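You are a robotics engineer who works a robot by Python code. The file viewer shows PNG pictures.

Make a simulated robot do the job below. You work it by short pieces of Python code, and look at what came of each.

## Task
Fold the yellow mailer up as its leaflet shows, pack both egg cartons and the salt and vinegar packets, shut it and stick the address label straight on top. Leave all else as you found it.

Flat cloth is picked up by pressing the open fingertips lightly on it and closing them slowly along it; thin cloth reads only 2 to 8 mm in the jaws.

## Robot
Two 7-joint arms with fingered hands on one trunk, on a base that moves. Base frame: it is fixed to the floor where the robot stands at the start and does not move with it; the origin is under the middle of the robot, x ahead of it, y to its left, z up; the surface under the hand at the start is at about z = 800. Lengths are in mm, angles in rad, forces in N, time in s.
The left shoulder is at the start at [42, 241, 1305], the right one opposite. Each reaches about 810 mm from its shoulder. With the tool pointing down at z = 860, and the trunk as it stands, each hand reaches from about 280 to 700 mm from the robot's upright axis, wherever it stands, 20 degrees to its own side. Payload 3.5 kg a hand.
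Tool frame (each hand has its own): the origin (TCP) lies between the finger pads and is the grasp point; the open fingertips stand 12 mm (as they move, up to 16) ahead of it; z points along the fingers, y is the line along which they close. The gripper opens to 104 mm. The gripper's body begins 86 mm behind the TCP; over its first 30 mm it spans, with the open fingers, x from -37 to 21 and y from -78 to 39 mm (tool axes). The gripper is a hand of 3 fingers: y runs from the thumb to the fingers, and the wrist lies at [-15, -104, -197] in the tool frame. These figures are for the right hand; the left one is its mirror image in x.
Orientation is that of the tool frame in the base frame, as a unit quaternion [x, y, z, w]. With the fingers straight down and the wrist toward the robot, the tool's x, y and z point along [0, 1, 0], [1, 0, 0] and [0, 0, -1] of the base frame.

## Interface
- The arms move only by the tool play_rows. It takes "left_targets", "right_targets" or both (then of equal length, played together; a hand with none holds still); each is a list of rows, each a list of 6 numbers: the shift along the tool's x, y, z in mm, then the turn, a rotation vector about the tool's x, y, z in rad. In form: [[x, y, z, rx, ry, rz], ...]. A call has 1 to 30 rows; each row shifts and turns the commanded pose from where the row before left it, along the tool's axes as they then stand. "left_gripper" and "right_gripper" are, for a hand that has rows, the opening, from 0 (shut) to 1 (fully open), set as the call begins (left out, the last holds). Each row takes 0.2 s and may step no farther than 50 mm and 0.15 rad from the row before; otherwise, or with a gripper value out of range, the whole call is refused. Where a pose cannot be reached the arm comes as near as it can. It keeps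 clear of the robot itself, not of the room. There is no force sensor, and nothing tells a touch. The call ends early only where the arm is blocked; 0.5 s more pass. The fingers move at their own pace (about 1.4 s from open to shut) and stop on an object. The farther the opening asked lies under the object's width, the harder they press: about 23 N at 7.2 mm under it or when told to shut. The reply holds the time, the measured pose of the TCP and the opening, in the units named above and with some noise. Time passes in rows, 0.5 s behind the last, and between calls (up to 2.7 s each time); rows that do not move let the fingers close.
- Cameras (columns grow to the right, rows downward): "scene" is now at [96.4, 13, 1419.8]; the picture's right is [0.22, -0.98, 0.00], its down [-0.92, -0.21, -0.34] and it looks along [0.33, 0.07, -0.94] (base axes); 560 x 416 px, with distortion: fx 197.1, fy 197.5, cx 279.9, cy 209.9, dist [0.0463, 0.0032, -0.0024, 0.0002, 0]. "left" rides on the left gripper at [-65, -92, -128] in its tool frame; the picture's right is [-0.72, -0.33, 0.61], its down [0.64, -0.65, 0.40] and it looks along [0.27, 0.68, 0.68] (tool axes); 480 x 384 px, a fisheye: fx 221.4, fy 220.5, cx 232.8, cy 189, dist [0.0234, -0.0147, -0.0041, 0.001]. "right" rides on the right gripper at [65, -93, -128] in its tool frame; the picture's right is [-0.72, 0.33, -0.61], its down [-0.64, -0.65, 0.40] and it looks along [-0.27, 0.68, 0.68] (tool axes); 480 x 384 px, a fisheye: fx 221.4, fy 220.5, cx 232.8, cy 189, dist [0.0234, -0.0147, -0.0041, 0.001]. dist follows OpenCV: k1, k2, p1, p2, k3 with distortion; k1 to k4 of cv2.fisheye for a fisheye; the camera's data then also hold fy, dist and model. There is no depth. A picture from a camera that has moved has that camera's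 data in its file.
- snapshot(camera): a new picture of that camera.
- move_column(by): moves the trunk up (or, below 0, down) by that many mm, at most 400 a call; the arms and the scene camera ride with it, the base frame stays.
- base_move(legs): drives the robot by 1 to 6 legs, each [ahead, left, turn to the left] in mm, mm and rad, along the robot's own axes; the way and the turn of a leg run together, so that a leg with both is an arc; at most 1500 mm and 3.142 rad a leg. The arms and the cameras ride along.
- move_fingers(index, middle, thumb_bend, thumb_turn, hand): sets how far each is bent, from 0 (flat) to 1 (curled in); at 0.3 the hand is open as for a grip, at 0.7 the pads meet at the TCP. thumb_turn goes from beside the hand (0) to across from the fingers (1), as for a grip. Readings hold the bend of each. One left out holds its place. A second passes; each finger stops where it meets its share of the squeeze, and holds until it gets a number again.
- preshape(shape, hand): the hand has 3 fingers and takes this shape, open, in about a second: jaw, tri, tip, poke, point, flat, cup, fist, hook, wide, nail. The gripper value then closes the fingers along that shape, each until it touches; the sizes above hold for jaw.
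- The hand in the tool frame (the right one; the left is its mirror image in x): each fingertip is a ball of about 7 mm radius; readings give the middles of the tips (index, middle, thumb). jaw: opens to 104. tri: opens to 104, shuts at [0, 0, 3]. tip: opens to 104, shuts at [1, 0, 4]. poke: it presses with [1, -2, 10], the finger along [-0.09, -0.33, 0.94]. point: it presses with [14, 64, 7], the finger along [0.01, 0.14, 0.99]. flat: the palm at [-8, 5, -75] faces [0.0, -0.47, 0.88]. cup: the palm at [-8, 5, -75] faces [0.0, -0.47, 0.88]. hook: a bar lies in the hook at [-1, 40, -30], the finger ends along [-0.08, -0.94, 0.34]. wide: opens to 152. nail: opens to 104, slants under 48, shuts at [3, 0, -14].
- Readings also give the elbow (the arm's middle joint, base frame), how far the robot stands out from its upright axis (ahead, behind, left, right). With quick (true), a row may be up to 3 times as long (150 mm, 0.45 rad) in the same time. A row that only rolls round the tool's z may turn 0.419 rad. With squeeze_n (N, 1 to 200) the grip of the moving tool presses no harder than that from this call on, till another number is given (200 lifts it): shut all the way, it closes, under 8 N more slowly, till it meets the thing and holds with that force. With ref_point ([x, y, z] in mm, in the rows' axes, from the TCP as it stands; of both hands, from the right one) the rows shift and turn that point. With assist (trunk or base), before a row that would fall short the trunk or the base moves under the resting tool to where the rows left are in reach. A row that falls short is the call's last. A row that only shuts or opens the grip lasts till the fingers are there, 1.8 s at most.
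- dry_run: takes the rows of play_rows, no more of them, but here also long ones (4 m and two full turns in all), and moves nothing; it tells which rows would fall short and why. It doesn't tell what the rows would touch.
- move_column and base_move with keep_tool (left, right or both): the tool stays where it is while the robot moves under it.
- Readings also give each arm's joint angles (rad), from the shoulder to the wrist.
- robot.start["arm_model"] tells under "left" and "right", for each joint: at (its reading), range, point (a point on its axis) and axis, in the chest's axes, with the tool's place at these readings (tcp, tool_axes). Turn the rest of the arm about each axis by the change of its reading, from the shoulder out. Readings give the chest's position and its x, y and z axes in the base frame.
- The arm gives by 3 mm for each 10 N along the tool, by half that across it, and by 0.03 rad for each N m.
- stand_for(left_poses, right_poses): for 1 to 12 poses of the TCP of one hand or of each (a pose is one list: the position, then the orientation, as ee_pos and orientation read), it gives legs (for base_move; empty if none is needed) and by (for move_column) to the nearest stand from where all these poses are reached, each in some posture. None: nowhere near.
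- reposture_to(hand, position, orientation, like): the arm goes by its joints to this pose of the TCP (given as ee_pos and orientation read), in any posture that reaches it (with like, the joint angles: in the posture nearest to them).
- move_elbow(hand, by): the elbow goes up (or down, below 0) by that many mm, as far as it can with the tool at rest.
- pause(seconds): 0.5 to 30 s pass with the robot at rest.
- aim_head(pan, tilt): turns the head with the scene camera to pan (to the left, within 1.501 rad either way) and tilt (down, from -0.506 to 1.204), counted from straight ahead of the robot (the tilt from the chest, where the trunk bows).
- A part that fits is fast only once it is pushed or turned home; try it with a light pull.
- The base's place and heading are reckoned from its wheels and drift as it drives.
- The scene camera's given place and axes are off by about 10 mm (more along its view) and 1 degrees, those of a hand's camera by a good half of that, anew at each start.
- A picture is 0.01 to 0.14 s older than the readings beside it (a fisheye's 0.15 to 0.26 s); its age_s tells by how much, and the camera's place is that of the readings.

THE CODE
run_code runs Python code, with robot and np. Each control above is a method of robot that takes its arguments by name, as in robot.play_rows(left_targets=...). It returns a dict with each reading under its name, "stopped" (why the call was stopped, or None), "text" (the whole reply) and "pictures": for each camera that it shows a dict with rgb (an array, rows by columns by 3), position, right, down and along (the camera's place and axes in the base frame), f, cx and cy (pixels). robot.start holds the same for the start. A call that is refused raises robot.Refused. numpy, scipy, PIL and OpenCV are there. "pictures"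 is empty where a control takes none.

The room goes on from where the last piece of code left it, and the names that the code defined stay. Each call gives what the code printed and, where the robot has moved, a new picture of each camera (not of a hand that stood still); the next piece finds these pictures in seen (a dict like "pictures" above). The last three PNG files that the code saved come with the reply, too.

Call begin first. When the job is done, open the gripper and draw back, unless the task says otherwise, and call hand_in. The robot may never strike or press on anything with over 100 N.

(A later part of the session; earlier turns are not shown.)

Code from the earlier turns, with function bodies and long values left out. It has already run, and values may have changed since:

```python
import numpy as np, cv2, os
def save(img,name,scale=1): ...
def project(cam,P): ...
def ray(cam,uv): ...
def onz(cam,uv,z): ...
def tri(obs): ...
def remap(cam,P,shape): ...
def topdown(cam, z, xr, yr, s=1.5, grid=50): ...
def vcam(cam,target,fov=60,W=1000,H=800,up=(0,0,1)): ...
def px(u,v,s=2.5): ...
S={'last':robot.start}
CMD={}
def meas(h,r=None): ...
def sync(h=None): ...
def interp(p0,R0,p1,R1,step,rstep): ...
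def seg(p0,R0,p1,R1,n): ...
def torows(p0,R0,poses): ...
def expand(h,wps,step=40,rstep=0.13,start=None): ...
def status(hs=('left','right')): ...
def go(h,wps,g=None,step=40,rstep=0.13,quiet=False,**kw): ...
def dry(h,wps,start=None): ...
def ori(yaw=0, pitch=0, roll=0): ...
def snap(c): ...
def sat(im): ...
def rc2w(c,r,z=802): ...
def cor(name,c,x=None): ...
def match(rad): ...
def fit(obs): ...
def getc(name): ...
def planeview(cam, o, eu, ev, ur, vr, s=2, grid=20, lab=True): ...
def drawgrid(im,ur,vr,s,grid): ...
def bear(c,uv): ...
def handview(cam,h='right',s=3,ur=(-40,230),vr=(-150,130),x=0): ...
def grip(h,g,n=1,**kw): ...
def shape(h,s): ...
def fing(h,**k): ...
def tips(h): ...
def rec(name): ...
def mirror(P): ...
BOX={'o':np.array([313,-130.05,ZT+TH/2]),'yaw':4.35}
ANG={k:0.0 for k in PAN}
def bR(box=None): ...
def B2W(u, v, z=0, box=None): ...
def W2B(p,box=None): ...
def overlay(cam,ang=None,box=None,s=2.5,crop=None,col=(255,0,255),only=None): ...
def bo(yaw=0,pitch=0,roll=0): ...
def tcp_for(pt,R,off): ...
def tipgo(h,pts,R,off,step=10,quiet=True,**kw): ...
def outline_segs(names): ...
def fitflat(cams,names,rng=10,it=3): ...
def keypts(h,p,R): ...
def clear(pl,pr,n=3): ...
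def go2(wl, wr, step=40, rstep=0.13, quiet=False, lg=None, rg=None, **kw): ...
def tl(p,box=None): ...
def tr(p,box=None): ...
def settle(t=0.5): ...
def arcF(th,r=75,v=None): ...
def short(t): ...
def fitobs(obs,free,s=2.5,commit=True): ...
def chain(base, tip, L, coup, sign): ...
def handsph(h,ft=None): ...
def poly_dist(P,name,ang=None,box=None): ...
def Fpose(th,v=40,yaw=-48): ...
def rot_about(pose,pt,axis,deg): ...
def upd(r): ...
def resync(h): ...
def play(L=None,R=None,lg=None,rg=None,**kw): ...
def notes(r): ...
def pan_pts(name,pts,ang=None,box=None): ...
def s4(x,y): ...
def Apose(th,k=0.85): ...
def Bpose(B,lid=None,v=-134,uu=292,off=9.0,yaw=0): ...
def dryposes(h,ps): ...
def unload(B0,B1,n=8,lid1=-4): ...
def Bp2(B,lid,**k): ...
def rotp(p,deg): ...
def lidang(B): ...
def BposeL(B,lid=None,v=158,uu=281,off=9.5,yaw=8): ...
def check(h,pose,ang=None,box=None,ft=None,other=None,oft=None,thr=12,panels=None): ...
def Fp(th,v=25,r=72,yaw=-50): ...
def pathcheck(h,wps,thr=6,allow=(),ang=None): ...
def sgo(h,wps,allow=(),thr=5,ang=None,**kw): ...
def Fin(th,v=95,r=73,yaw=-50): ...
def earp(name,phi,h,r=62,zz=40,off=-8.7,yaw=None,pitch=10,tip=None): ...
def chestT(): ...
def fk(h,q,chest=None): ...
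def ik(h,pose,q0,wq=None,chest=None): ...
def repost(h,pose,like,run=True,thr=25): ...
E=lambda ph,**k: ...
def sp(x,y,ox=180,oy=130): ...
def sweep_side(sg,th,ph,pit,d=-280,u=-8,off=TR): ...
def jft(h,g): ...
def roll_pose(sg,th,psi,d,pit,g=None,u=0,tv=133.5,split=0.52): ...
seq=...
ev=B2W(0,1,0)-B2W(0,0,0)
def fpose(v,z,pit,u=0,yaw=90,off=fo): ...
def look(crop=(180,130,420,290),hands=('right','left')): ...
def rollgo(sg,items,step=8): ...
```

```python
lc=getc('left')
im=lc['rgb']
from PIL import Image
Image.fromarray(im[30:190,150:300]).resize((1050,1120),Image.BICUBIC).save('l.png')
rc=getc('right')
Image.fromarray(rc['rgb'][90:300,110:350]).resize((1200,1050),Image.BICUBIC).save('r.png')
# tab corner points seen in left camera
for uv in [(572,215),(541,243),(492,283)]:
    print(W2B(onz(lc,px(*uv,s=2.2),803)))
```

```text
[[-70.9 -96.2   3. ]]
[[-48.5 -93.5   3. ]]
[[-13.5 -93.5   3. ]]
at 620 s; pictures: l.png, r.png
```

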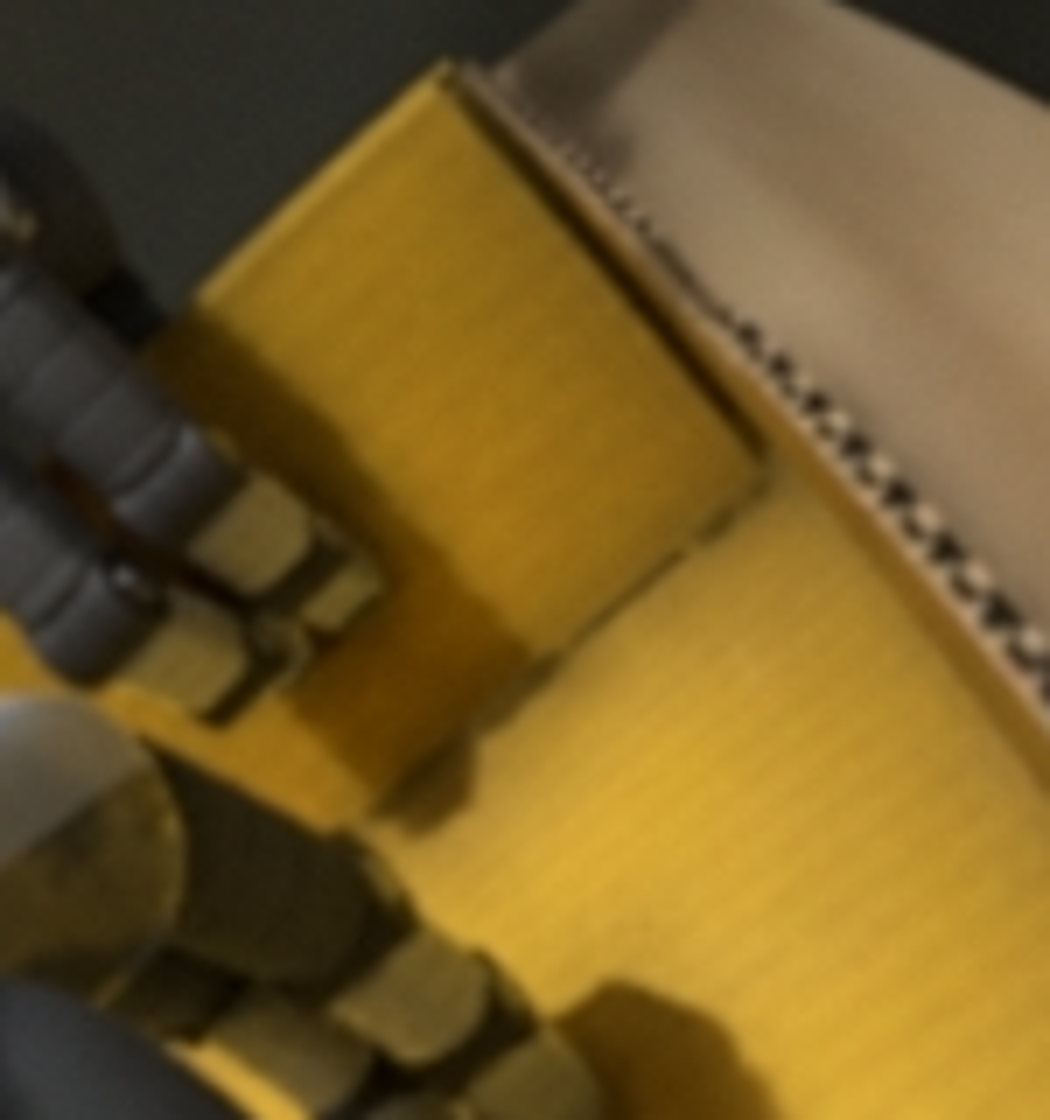

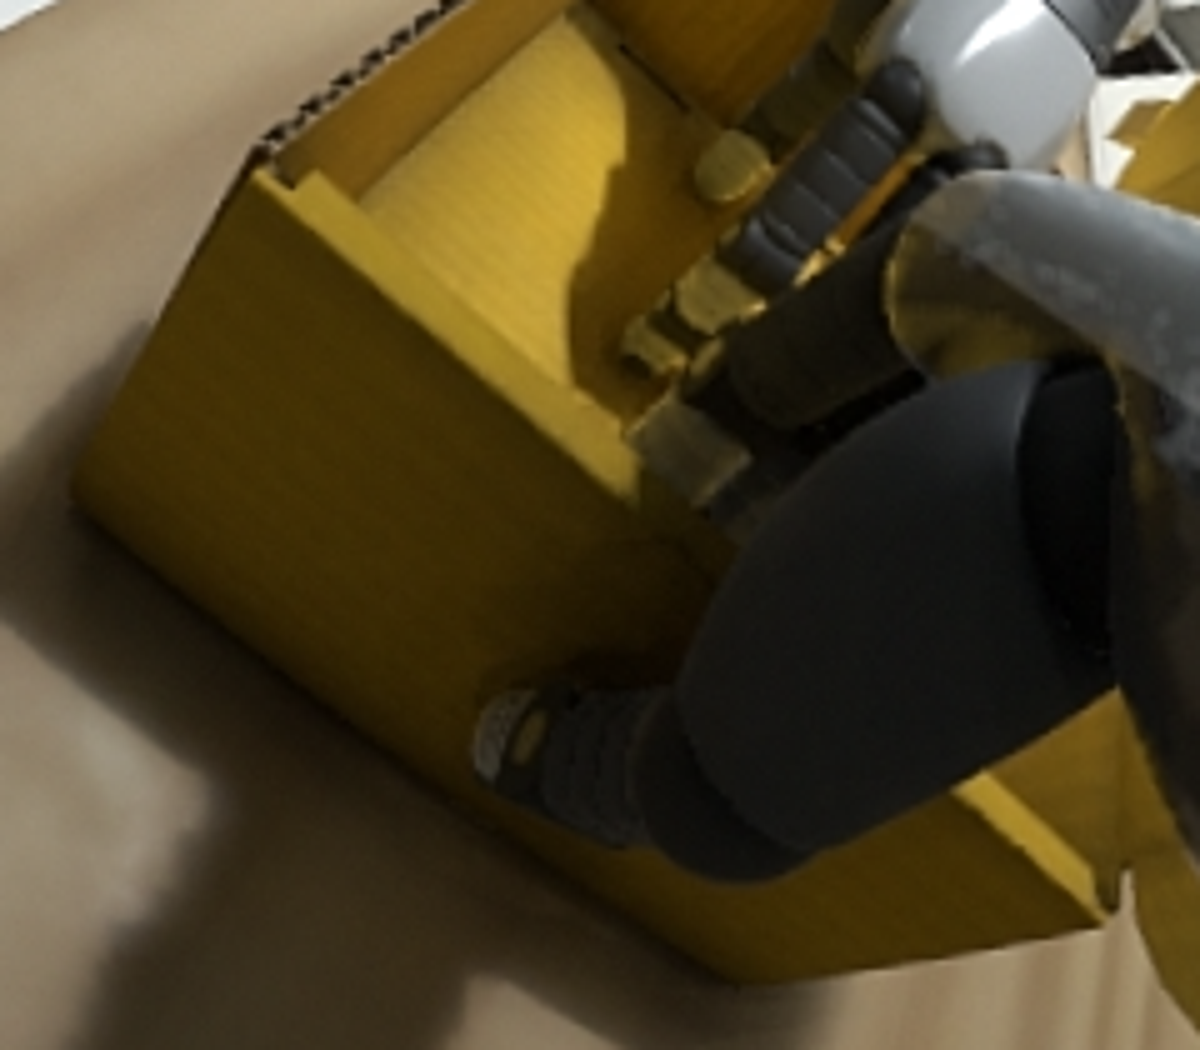

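```python
pt=B2W(-2,-131.4,40)
Pm=(CMD['right'][0]+ev*2.5,CMD['right'][1])
for pit in (4,8,12):
    R_=bo(90,pit)
    off=Pm[1].inv().apply(pt-Pm[0])
    go('right',[(tcp_for(pt,R_,off),R_,3)])
    settle(0.5)
    print(pit,S['last']['right_width'],[W2B(t) for t in tips('right')])
look()
```

```text
right pos [ 288.4 -241.   843.1] err [2.5 0.1 1.4] rot err 0.005 w 20.7 j [0.372, 0.525, -0.534, 1.543, 1.243, -1.218, -1.134]
4 20.7 [array([ -7.1, -99.4,  41.2]), array([  9.5, -98.9,  41.2]), array([  -1.7, -130.5,   39. ])]
right pos [ 288.4 -240.3  842.7] err [2.5 1.  0. ] rot err 0.007 w 19.7 j [0.346, 0.529, -0.499, 1.522, 1.312, -1.197, -1.208]
8 19.7 [array([ -7.1, -99.4,  42. ]), array([ 10.7, -99.4,  42.4]), array([  -1.9, -129.7,   37.7])]
right pos [ 287.2 -242.2  842.5] err [ 1.3 -0.7 -1.2] rot err 0.009 w 18.9 j [0.323, 0.529, -0.463, 1.491, 1.393, -1.189, -1.29]
12 18.5 [array([  -8.6, -103.7,   42.2]), array([   9.5, -103. ,   43.9]), array([  -2.7, -130. ,   37.8])]
at 625 s; pictures: scene, right, r.png, l.png, s.png
```

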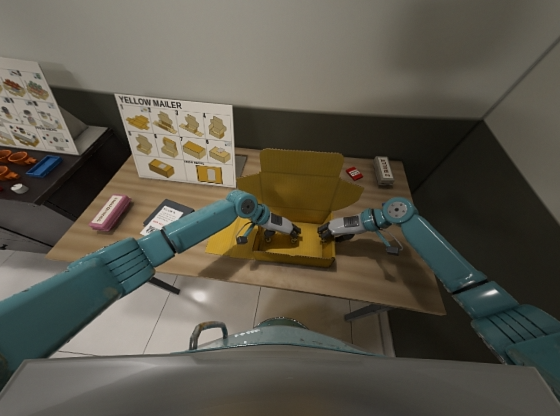

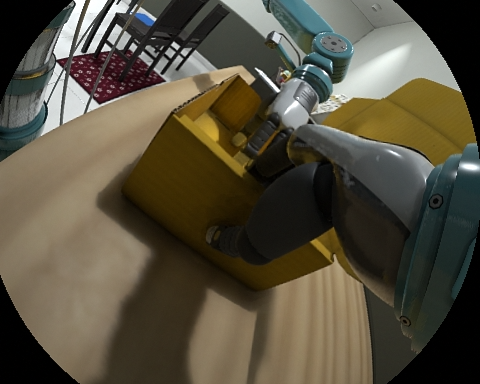

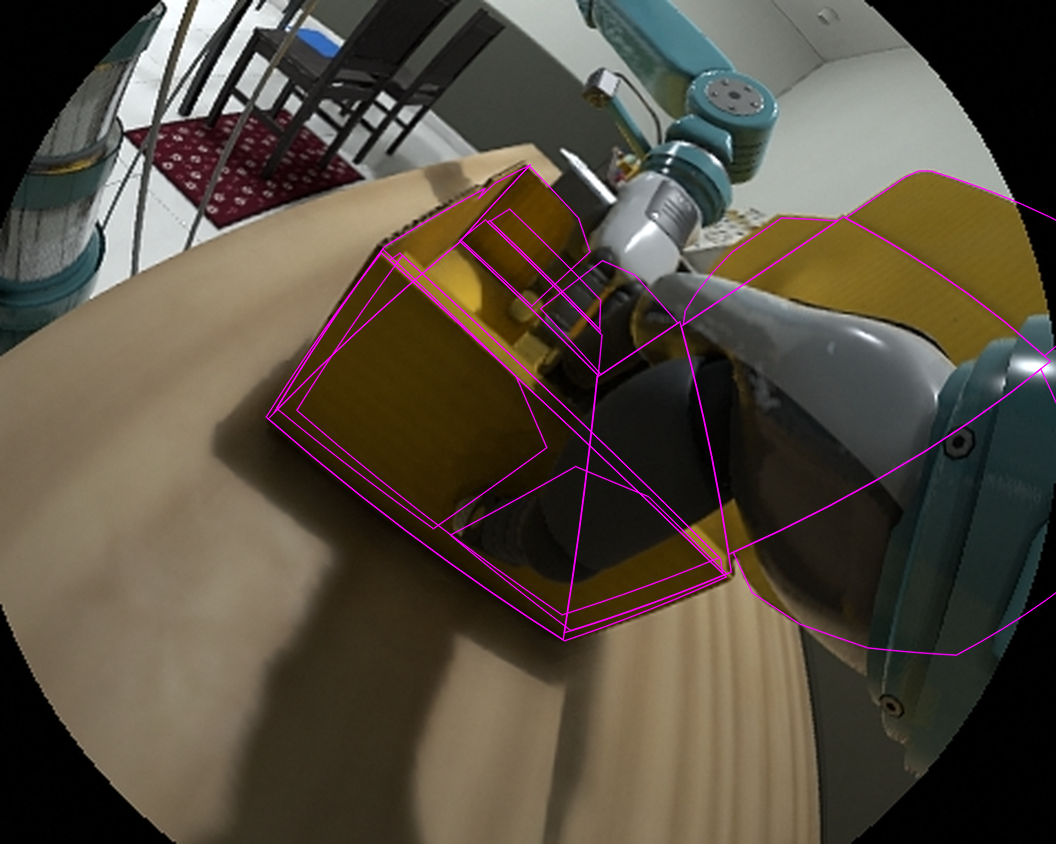

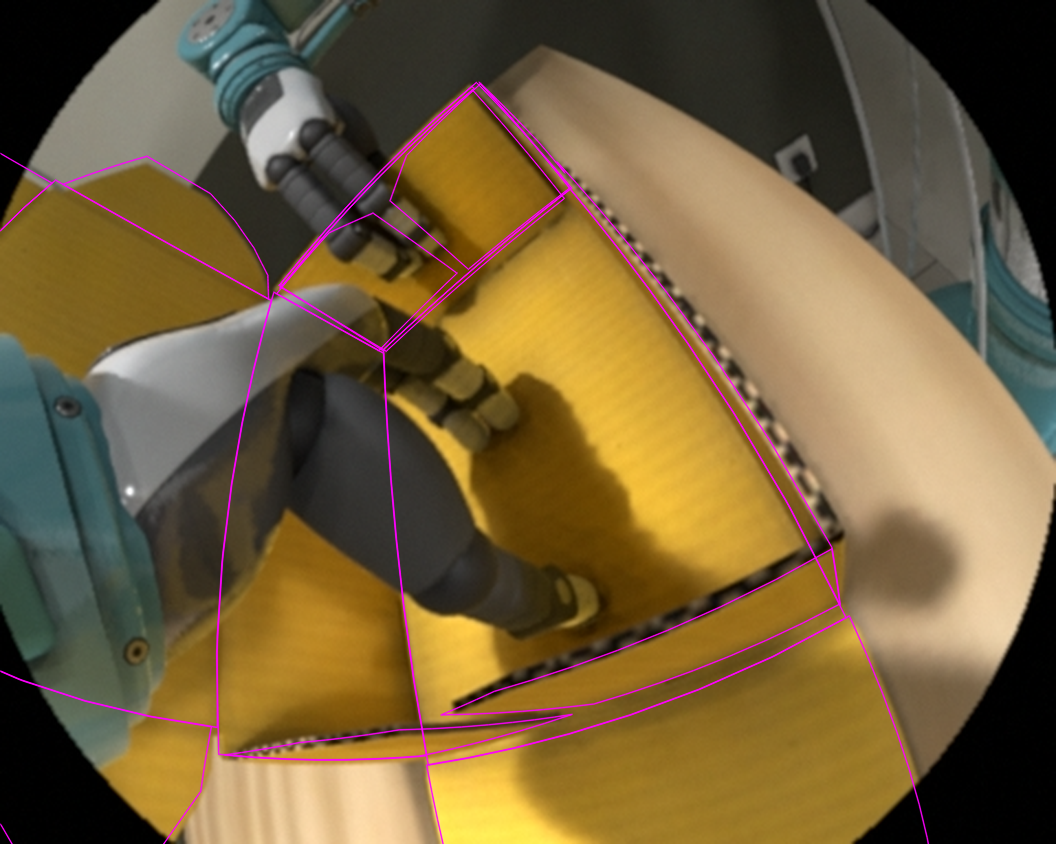

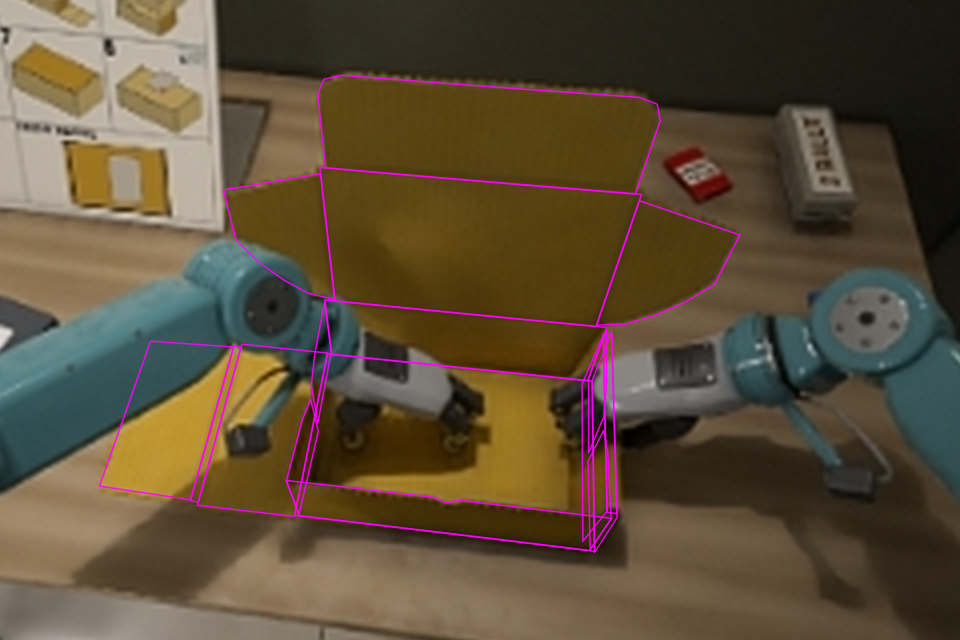

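```python
for pit in (15,18,21):
    R_=bo(90,pit)
    go('right',[(tcp_for(pt,R_,off),R_,3)])
    settle(0.7)
    print(pit,S['last']['right_width'],[W2B(t) for t in tips('right')])
look()
Image.fromarray(getc('left')['rgb'][30:190,150:300]).resize((900,960),Image.BICUBIC).save('l.png')
```

```text
right pos [ 286.9 -244.1  842.6] err [ 1.1 -2.4 -1.8] rot err 0.011 w 18.1 j [0.309, 0.524, -0.435, 1.461, 1.45, -1.187, -1.356]
15 18.3 [array([  -7.8, -106.7,   43.2]), array([   9.7, -105.5,   44.7]), array([  -2.6, -130.9,   39.1])]
right pos [ 286.6 -245.4  842.9] err [ 0.8 -3.5 -2.2] rot err 0.015 w 17.7 j [0.304, 0.517, -0.414, 1.422, 1.506, -1.199, -1.414]
18 18.1 [array([  -8.1, -109.4,   44.3]), array([   9.9, -109.2,   46.5]), array([  -2.4, -130.5,   38.9])]
right pos [ 287.  -244.6  841.7] err [ 1.2 -2.4 -4.1] rot err 0.010 w 14.4 j [0.29, 0.506, -0.387, 1.389, 1.564, -1.208, -1.484]
21 14.3 [array([  -4.9, -110.8,   43.2]), array([   9.9, -110.6,   44.8]), array([  -1.3, -129.5,   37.4])]
at 629 s; pictures: scene, right, r.png, s.png, l.png
```

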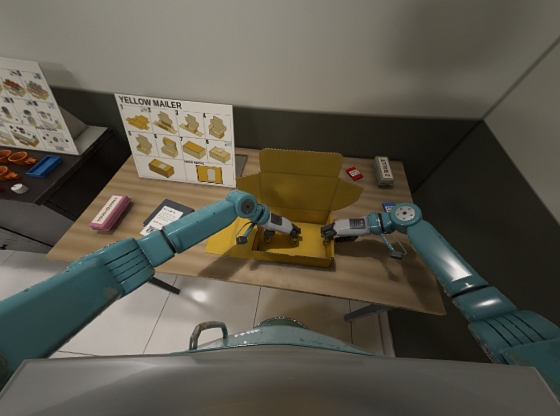

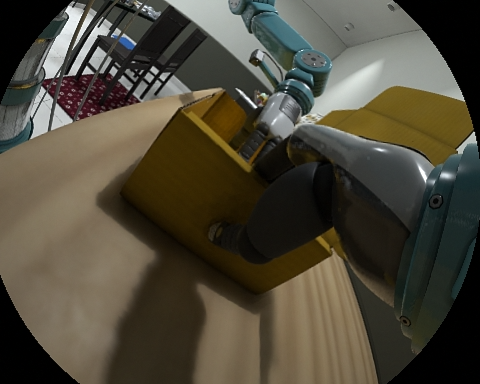

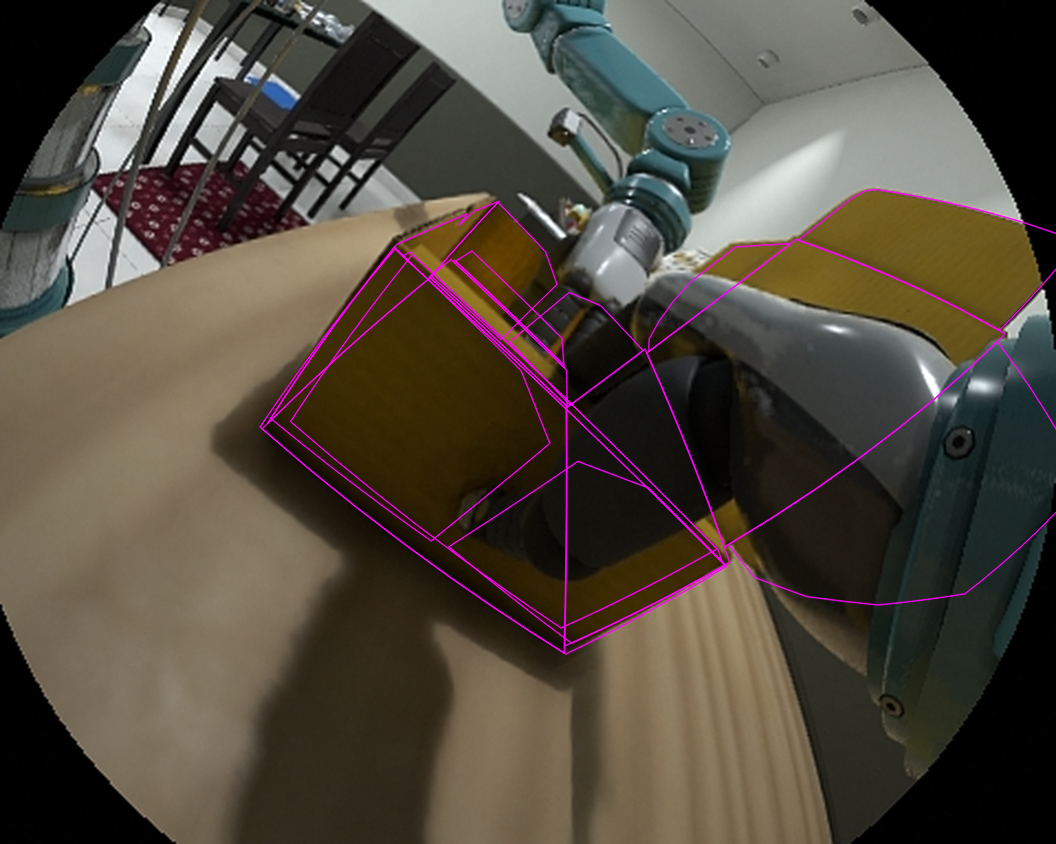

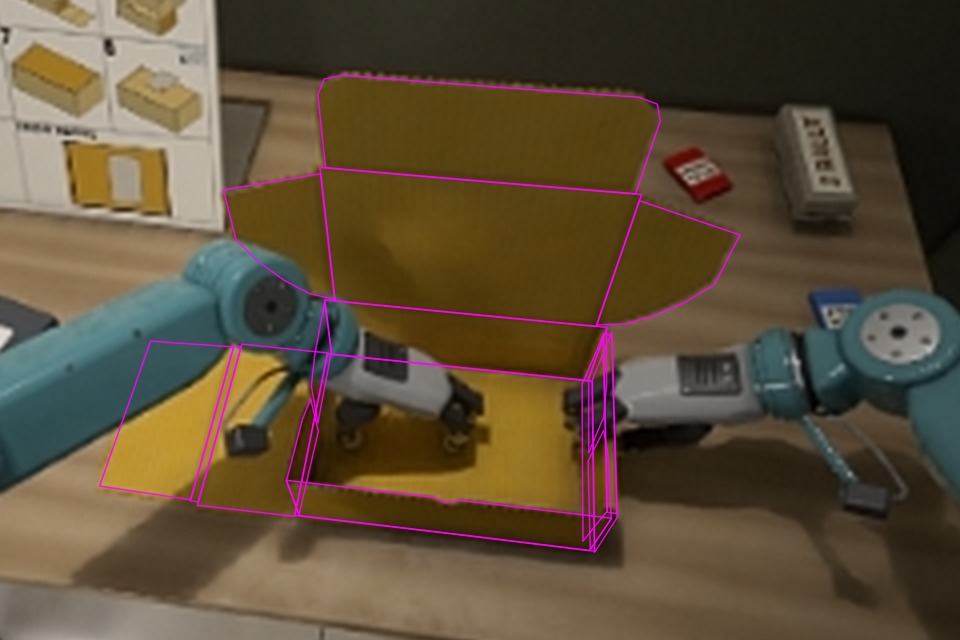

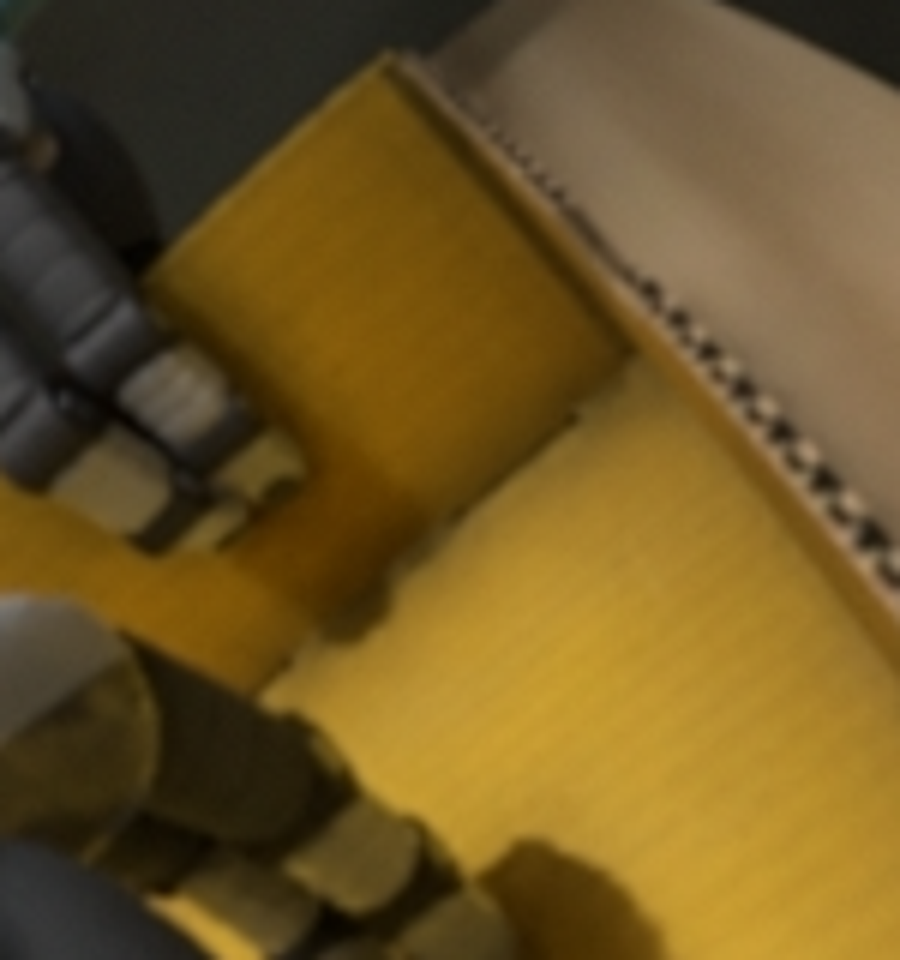

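```python
pt2=B2W(-2,-130.5,38.5)
off2=np.array(S['last']['right_fingertips'][2])
for pit in (16,11,6):
    R_=bo(90,pit)
    go('right',[(tcp_for(pt2,R_,off2),R_,3)])
    print(pit,S['last']['right_width'],[W2B(t) for t in tips('right')])
snap('left')
Image.fromarray(getc('left')['rgb'][30:190,150:300]).resize((900,960),Image.BICUBIC).save('l0.png')
grip('right',0.25)
settle(1.0)
snap('left'); snap('right')
Image.fromarray(getc('left')['rgb'][30:190,150:300]).resize((900,960),Image.BICUBIC).save('l.png')
ANG.update(SR=90,bR=90,IR=90)
save(overlay(getc('right'),ANG,s=2.2),'r.png',1)
```

```text
right pos [ 286.8 -243.9  841.2] err [ 0.6  1.3 -0.9] rot err 0.007 w 14.4 j [0.305, 0.52, -0.422, 1.433, 1.489, -1.196, -1.393]
16 14.4 [array([  -5.2, -110. ,   42. ]), array([   9.6, -109.8,   43.5]), array([  -0.9, -128. ,   37.7])]
right pos [ 287.  -243.9  840.8] err [ 0.7  1.  -0.5] rot err 0.007 w 14.5 j [0.328, 0.531, -0.468, 1.48, 1.396, -1.192, -1.297]
11 14.5 [array([  -5. , -110. ,   40.8]), array([   9.7, -109.7,   42.1]), array([  -0.7, -128.3,   38. ])]
right pos [ 287.1 -243.6  840.8] err [0.8 1.1 0.4] rot err 0.007 w 15.2 j [0.354, 0.536, -0.515, 1.525, 1.297, -1.203, -1.189]
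6 15.2 [array([  -5.4, -110. ,   39.9]), array([   9.4, -109.5,   41.8]), array([  -0.6, -128.2,   38.8])]
at 633 s; pictures: scene, right, l0.png, l.png, r.png
```

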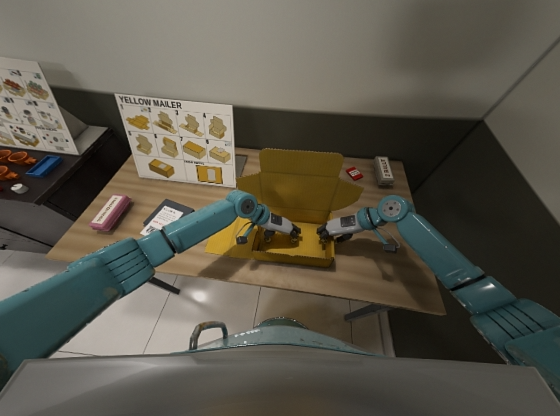

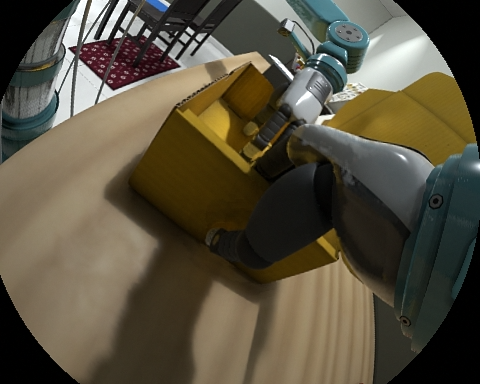

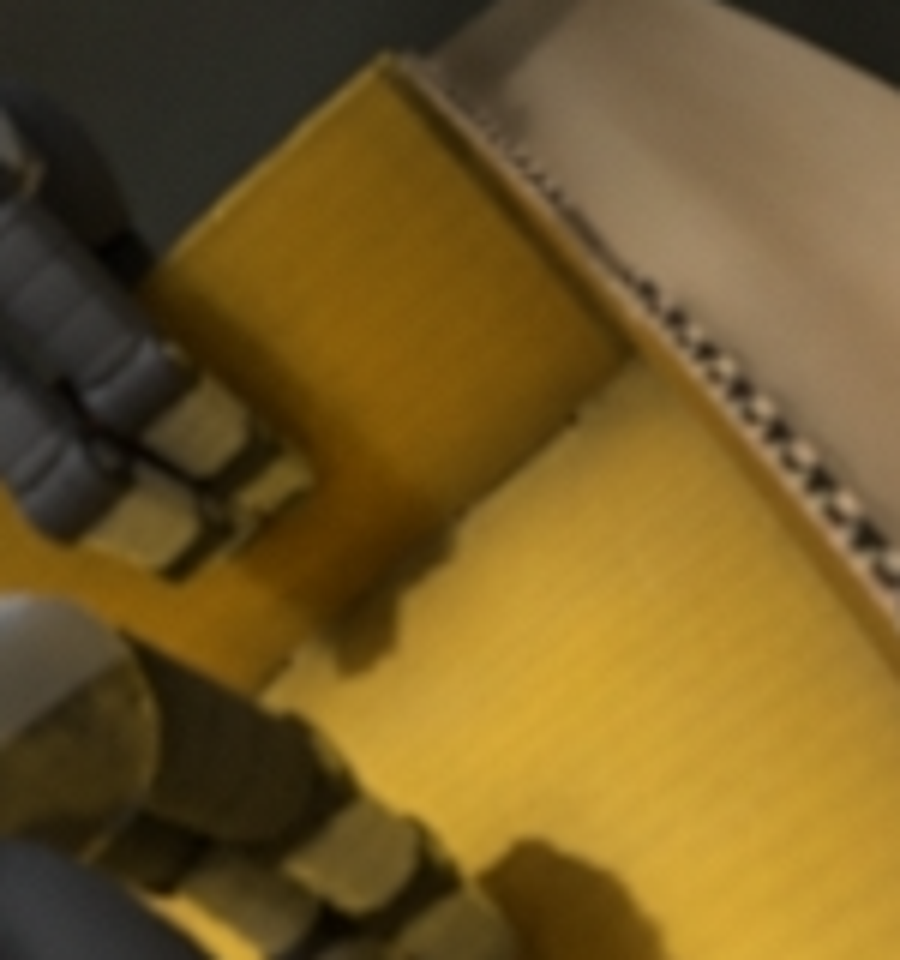

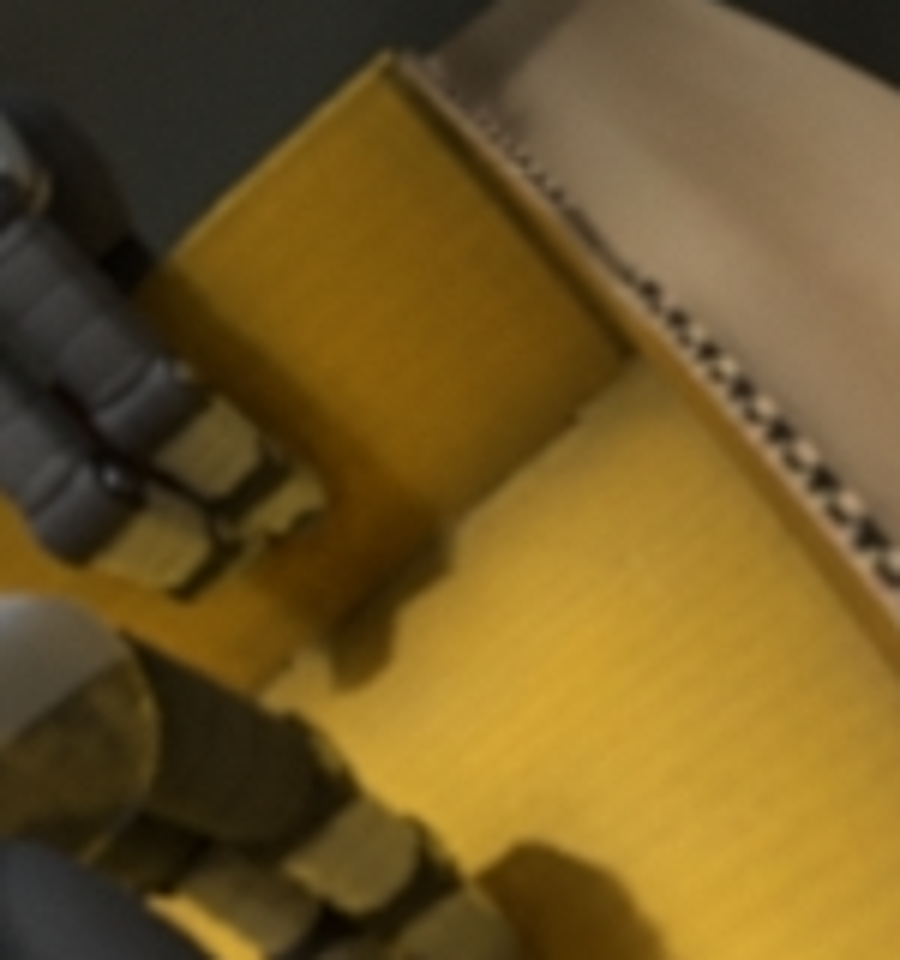

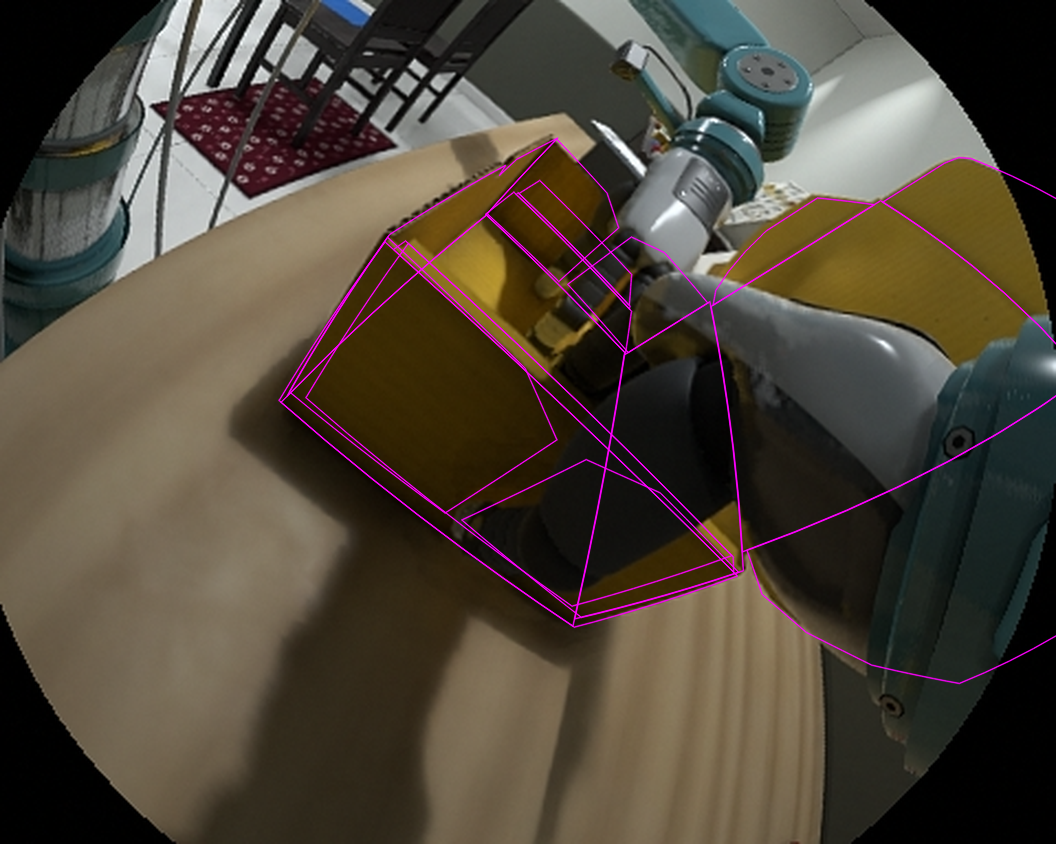

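```python
grip('right',0.5)
p,R_=CMD['right']
go('right',[(p+[0,0,40],bo(90,3),15),(p+[0,0,85],bo(90,3),20)])
look()
```

```text
right pos [ 286.3 -245.1  922.9] err [ 0.  -0.4 -2.5] rot err 0.006 w 51.1 j [0.433, 0.611, -0.503, 1.772, 1.272, -1.351, -0.918]
at 636 s; pictures: scene, right, r.png, l.png, s.png
```

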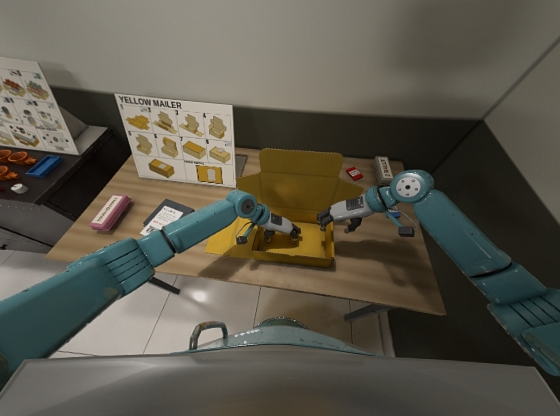

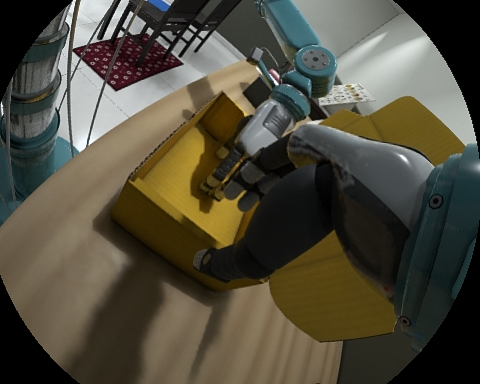

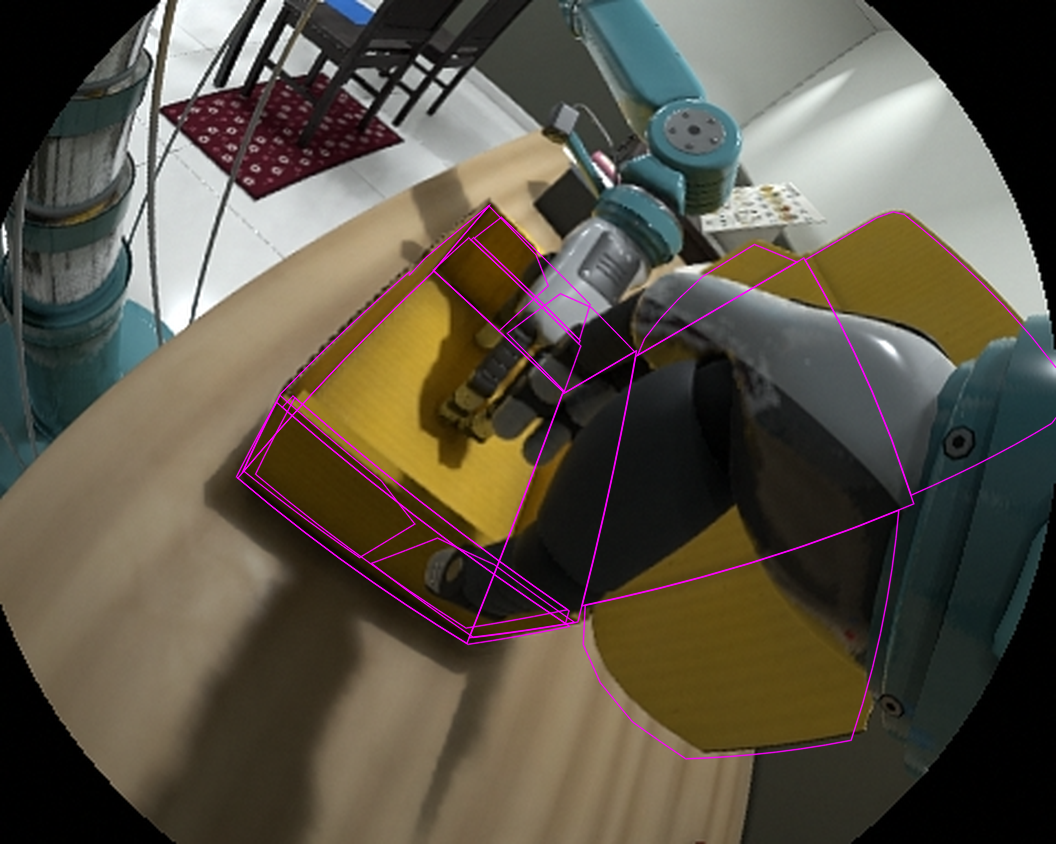

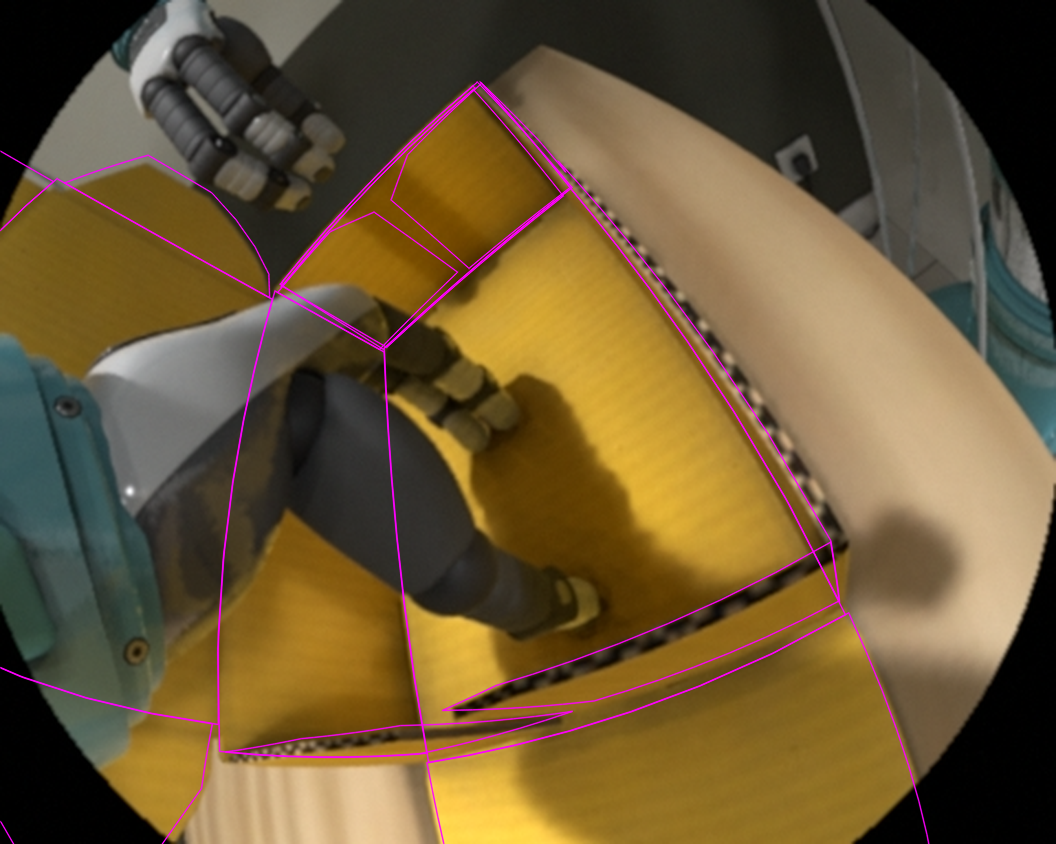

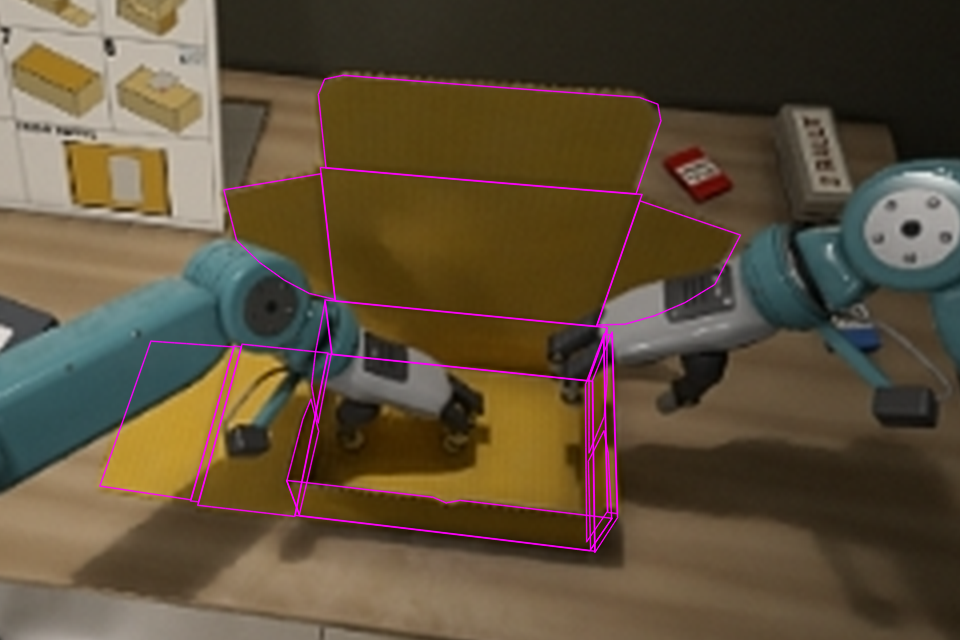

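```python
grip('right',0.4)
PR0=(B2W(-38,-120,55),bo(90,0))
sgo('right',[(B2W(-38,-120,122),bo(90,0)),PR0+(12,)],allow=('SR','IR','eFR','bR'))
grip('right',0,squeeze_n=16)
p,R_=CMD['left']
go('left',[(p+[0,0,30],R_,10)])
grip('left',0.45)
sgo('left',[(B2W(-5,40,125),bo(-82),20),(B2W(-20,130,160),bo(-75))])
status()
look(hands=('right',))
```

```text
right pos [ 252.  -240.3  854. ] err [ 1.7 -0.5 -1. ] rot err 0.006 w 42.2 j [0.305, 0.602, -0.574, 1.749, 1.155, -1.222, -0.962]
left pos [303.5 -80.8 841.7] err [1.8 0.3 2.2] rot err 0.003 w 73.6 j [0.761, 0.316, -1.133, 1.353, 1.211, -0.977, -0.81]
left pos [298.3   5.7 960. ] err [ 1.7 -0.9  0. ] rot err 0.006 w 46.5 j [0.806, 0.649, -0.974, 1.822, 1.285, -1.161, -0.534]
left pos [298.3   5.7 960. ] err [ 1.7 -0.9  0. ] rot err 0.006 w 46.5 j [0.806, 0.649, -0.974, 1.822, 1.285, -1.161, -0.534]
right pos [ 252.1 -240.6  853.8] err [ 1.8 -0.8 -1.2] rot err 0.008 w 5.6 j [0.304, 0.602, -0.574, 1.749, 1.155, -1.22, -0.963]
at 646 s; pictures: scene, right, left, r.png, s.png
```

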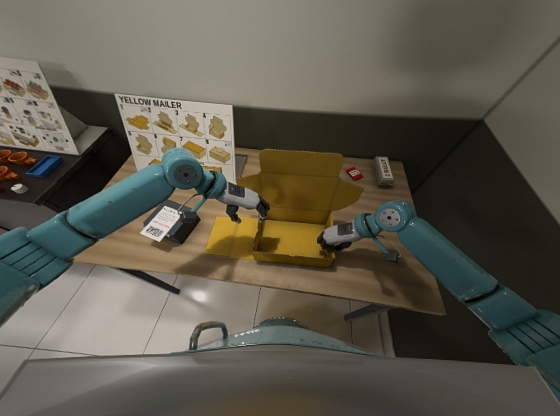

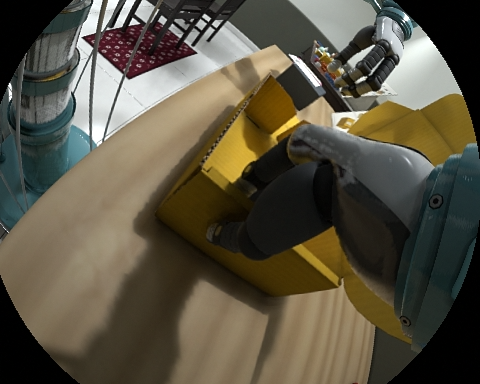

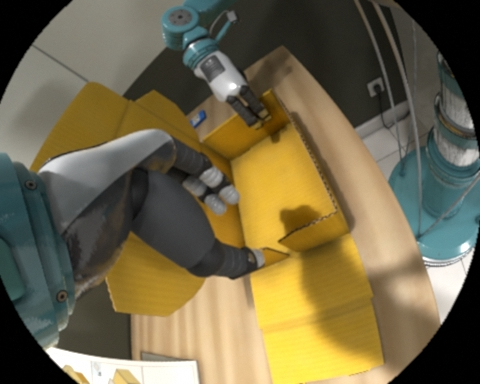

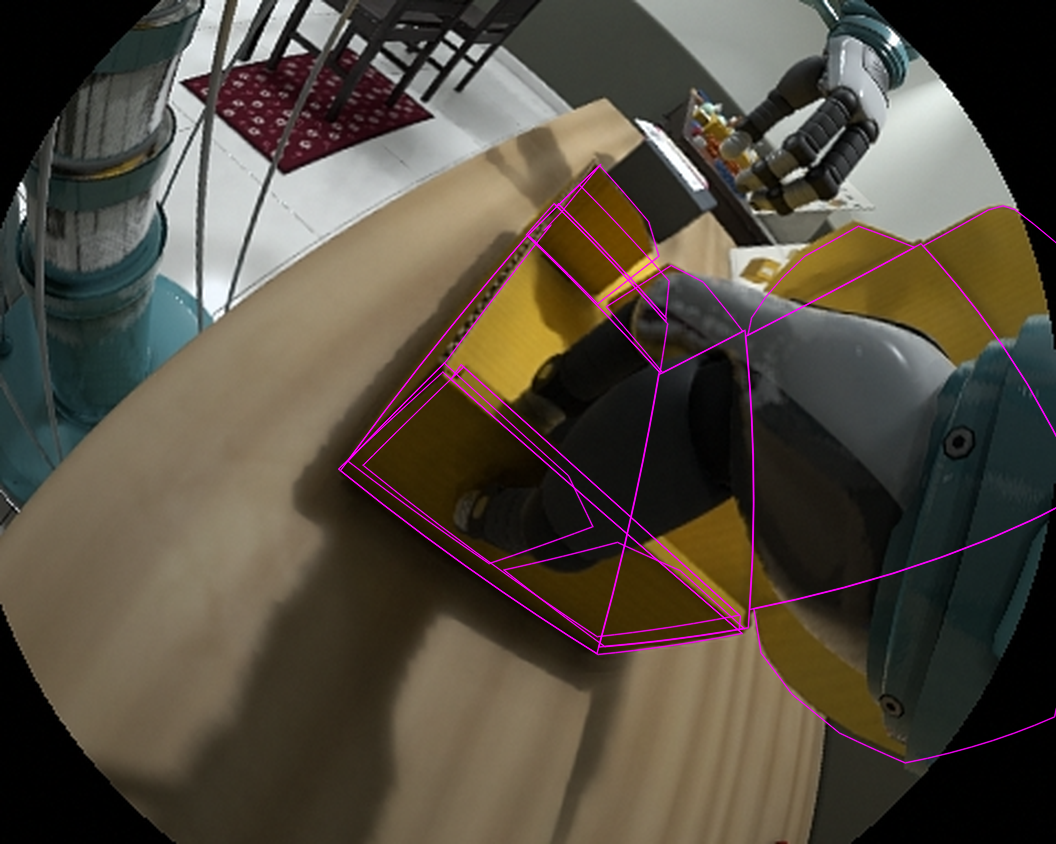

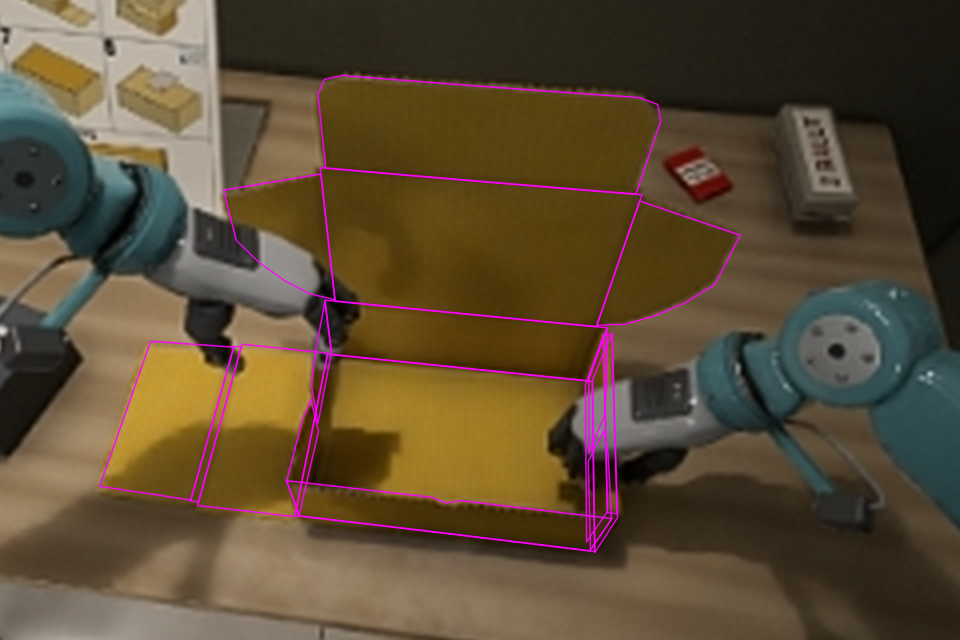

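```python
from scipy.spatial.transform import Rotation as Rot
def movebox(h,o,yaw,step=15,dz=0):
    p,R_=CMD[h]
    o0=BOX['o'].copy(); y0=BOX['yaw']
    n=max(2,int(np.ceil(np.linalg.norm(np.array(o)-o0[:2])/30)))
    w=[]
    for t in np.linspace(0,1,n+1)[1:]:
        Rz=Rot.from_euler('z',(yaw-y0)*t,degrees=True)
        ot=o0+np.r_[(np.array(o)-o0[:2])*t,0]
        w.append((ot+Rz.apply(p-o0)+[0,0,dz],Rz*R_,step))
    d=dryposes(h,expand(h,w)); print(d)
    if d!='ok': return
    go(h,w)
    BOX['o']=np.r_[o,o0[2]]; BOX['yaw']=yaw
movebox('right',(315,-235),1.0)
shape('left','nail'); grip('left',0.45); fing('left',index=1.0,middle=1.0); settle(2.5)
print(S['last']['left_fingertips'])
look(crop=(190,130,430,290))
```

```text
ok
right pos [ 282.4 -356.5  852.8] err [ 3.3 -0.9 -2.2] rot err 0.008 w 5.6 j [0.4, 0.731, -0.487, 1.457, 1.436, -1.353, -1.407]
[[-5.8, -4.8, -57.8], [9.4, -6.5, -58.2], [-1.3, -31.0, -14.3]]
at 654 s; pictures: scene, right, left, r.png, l.png, s.png
```

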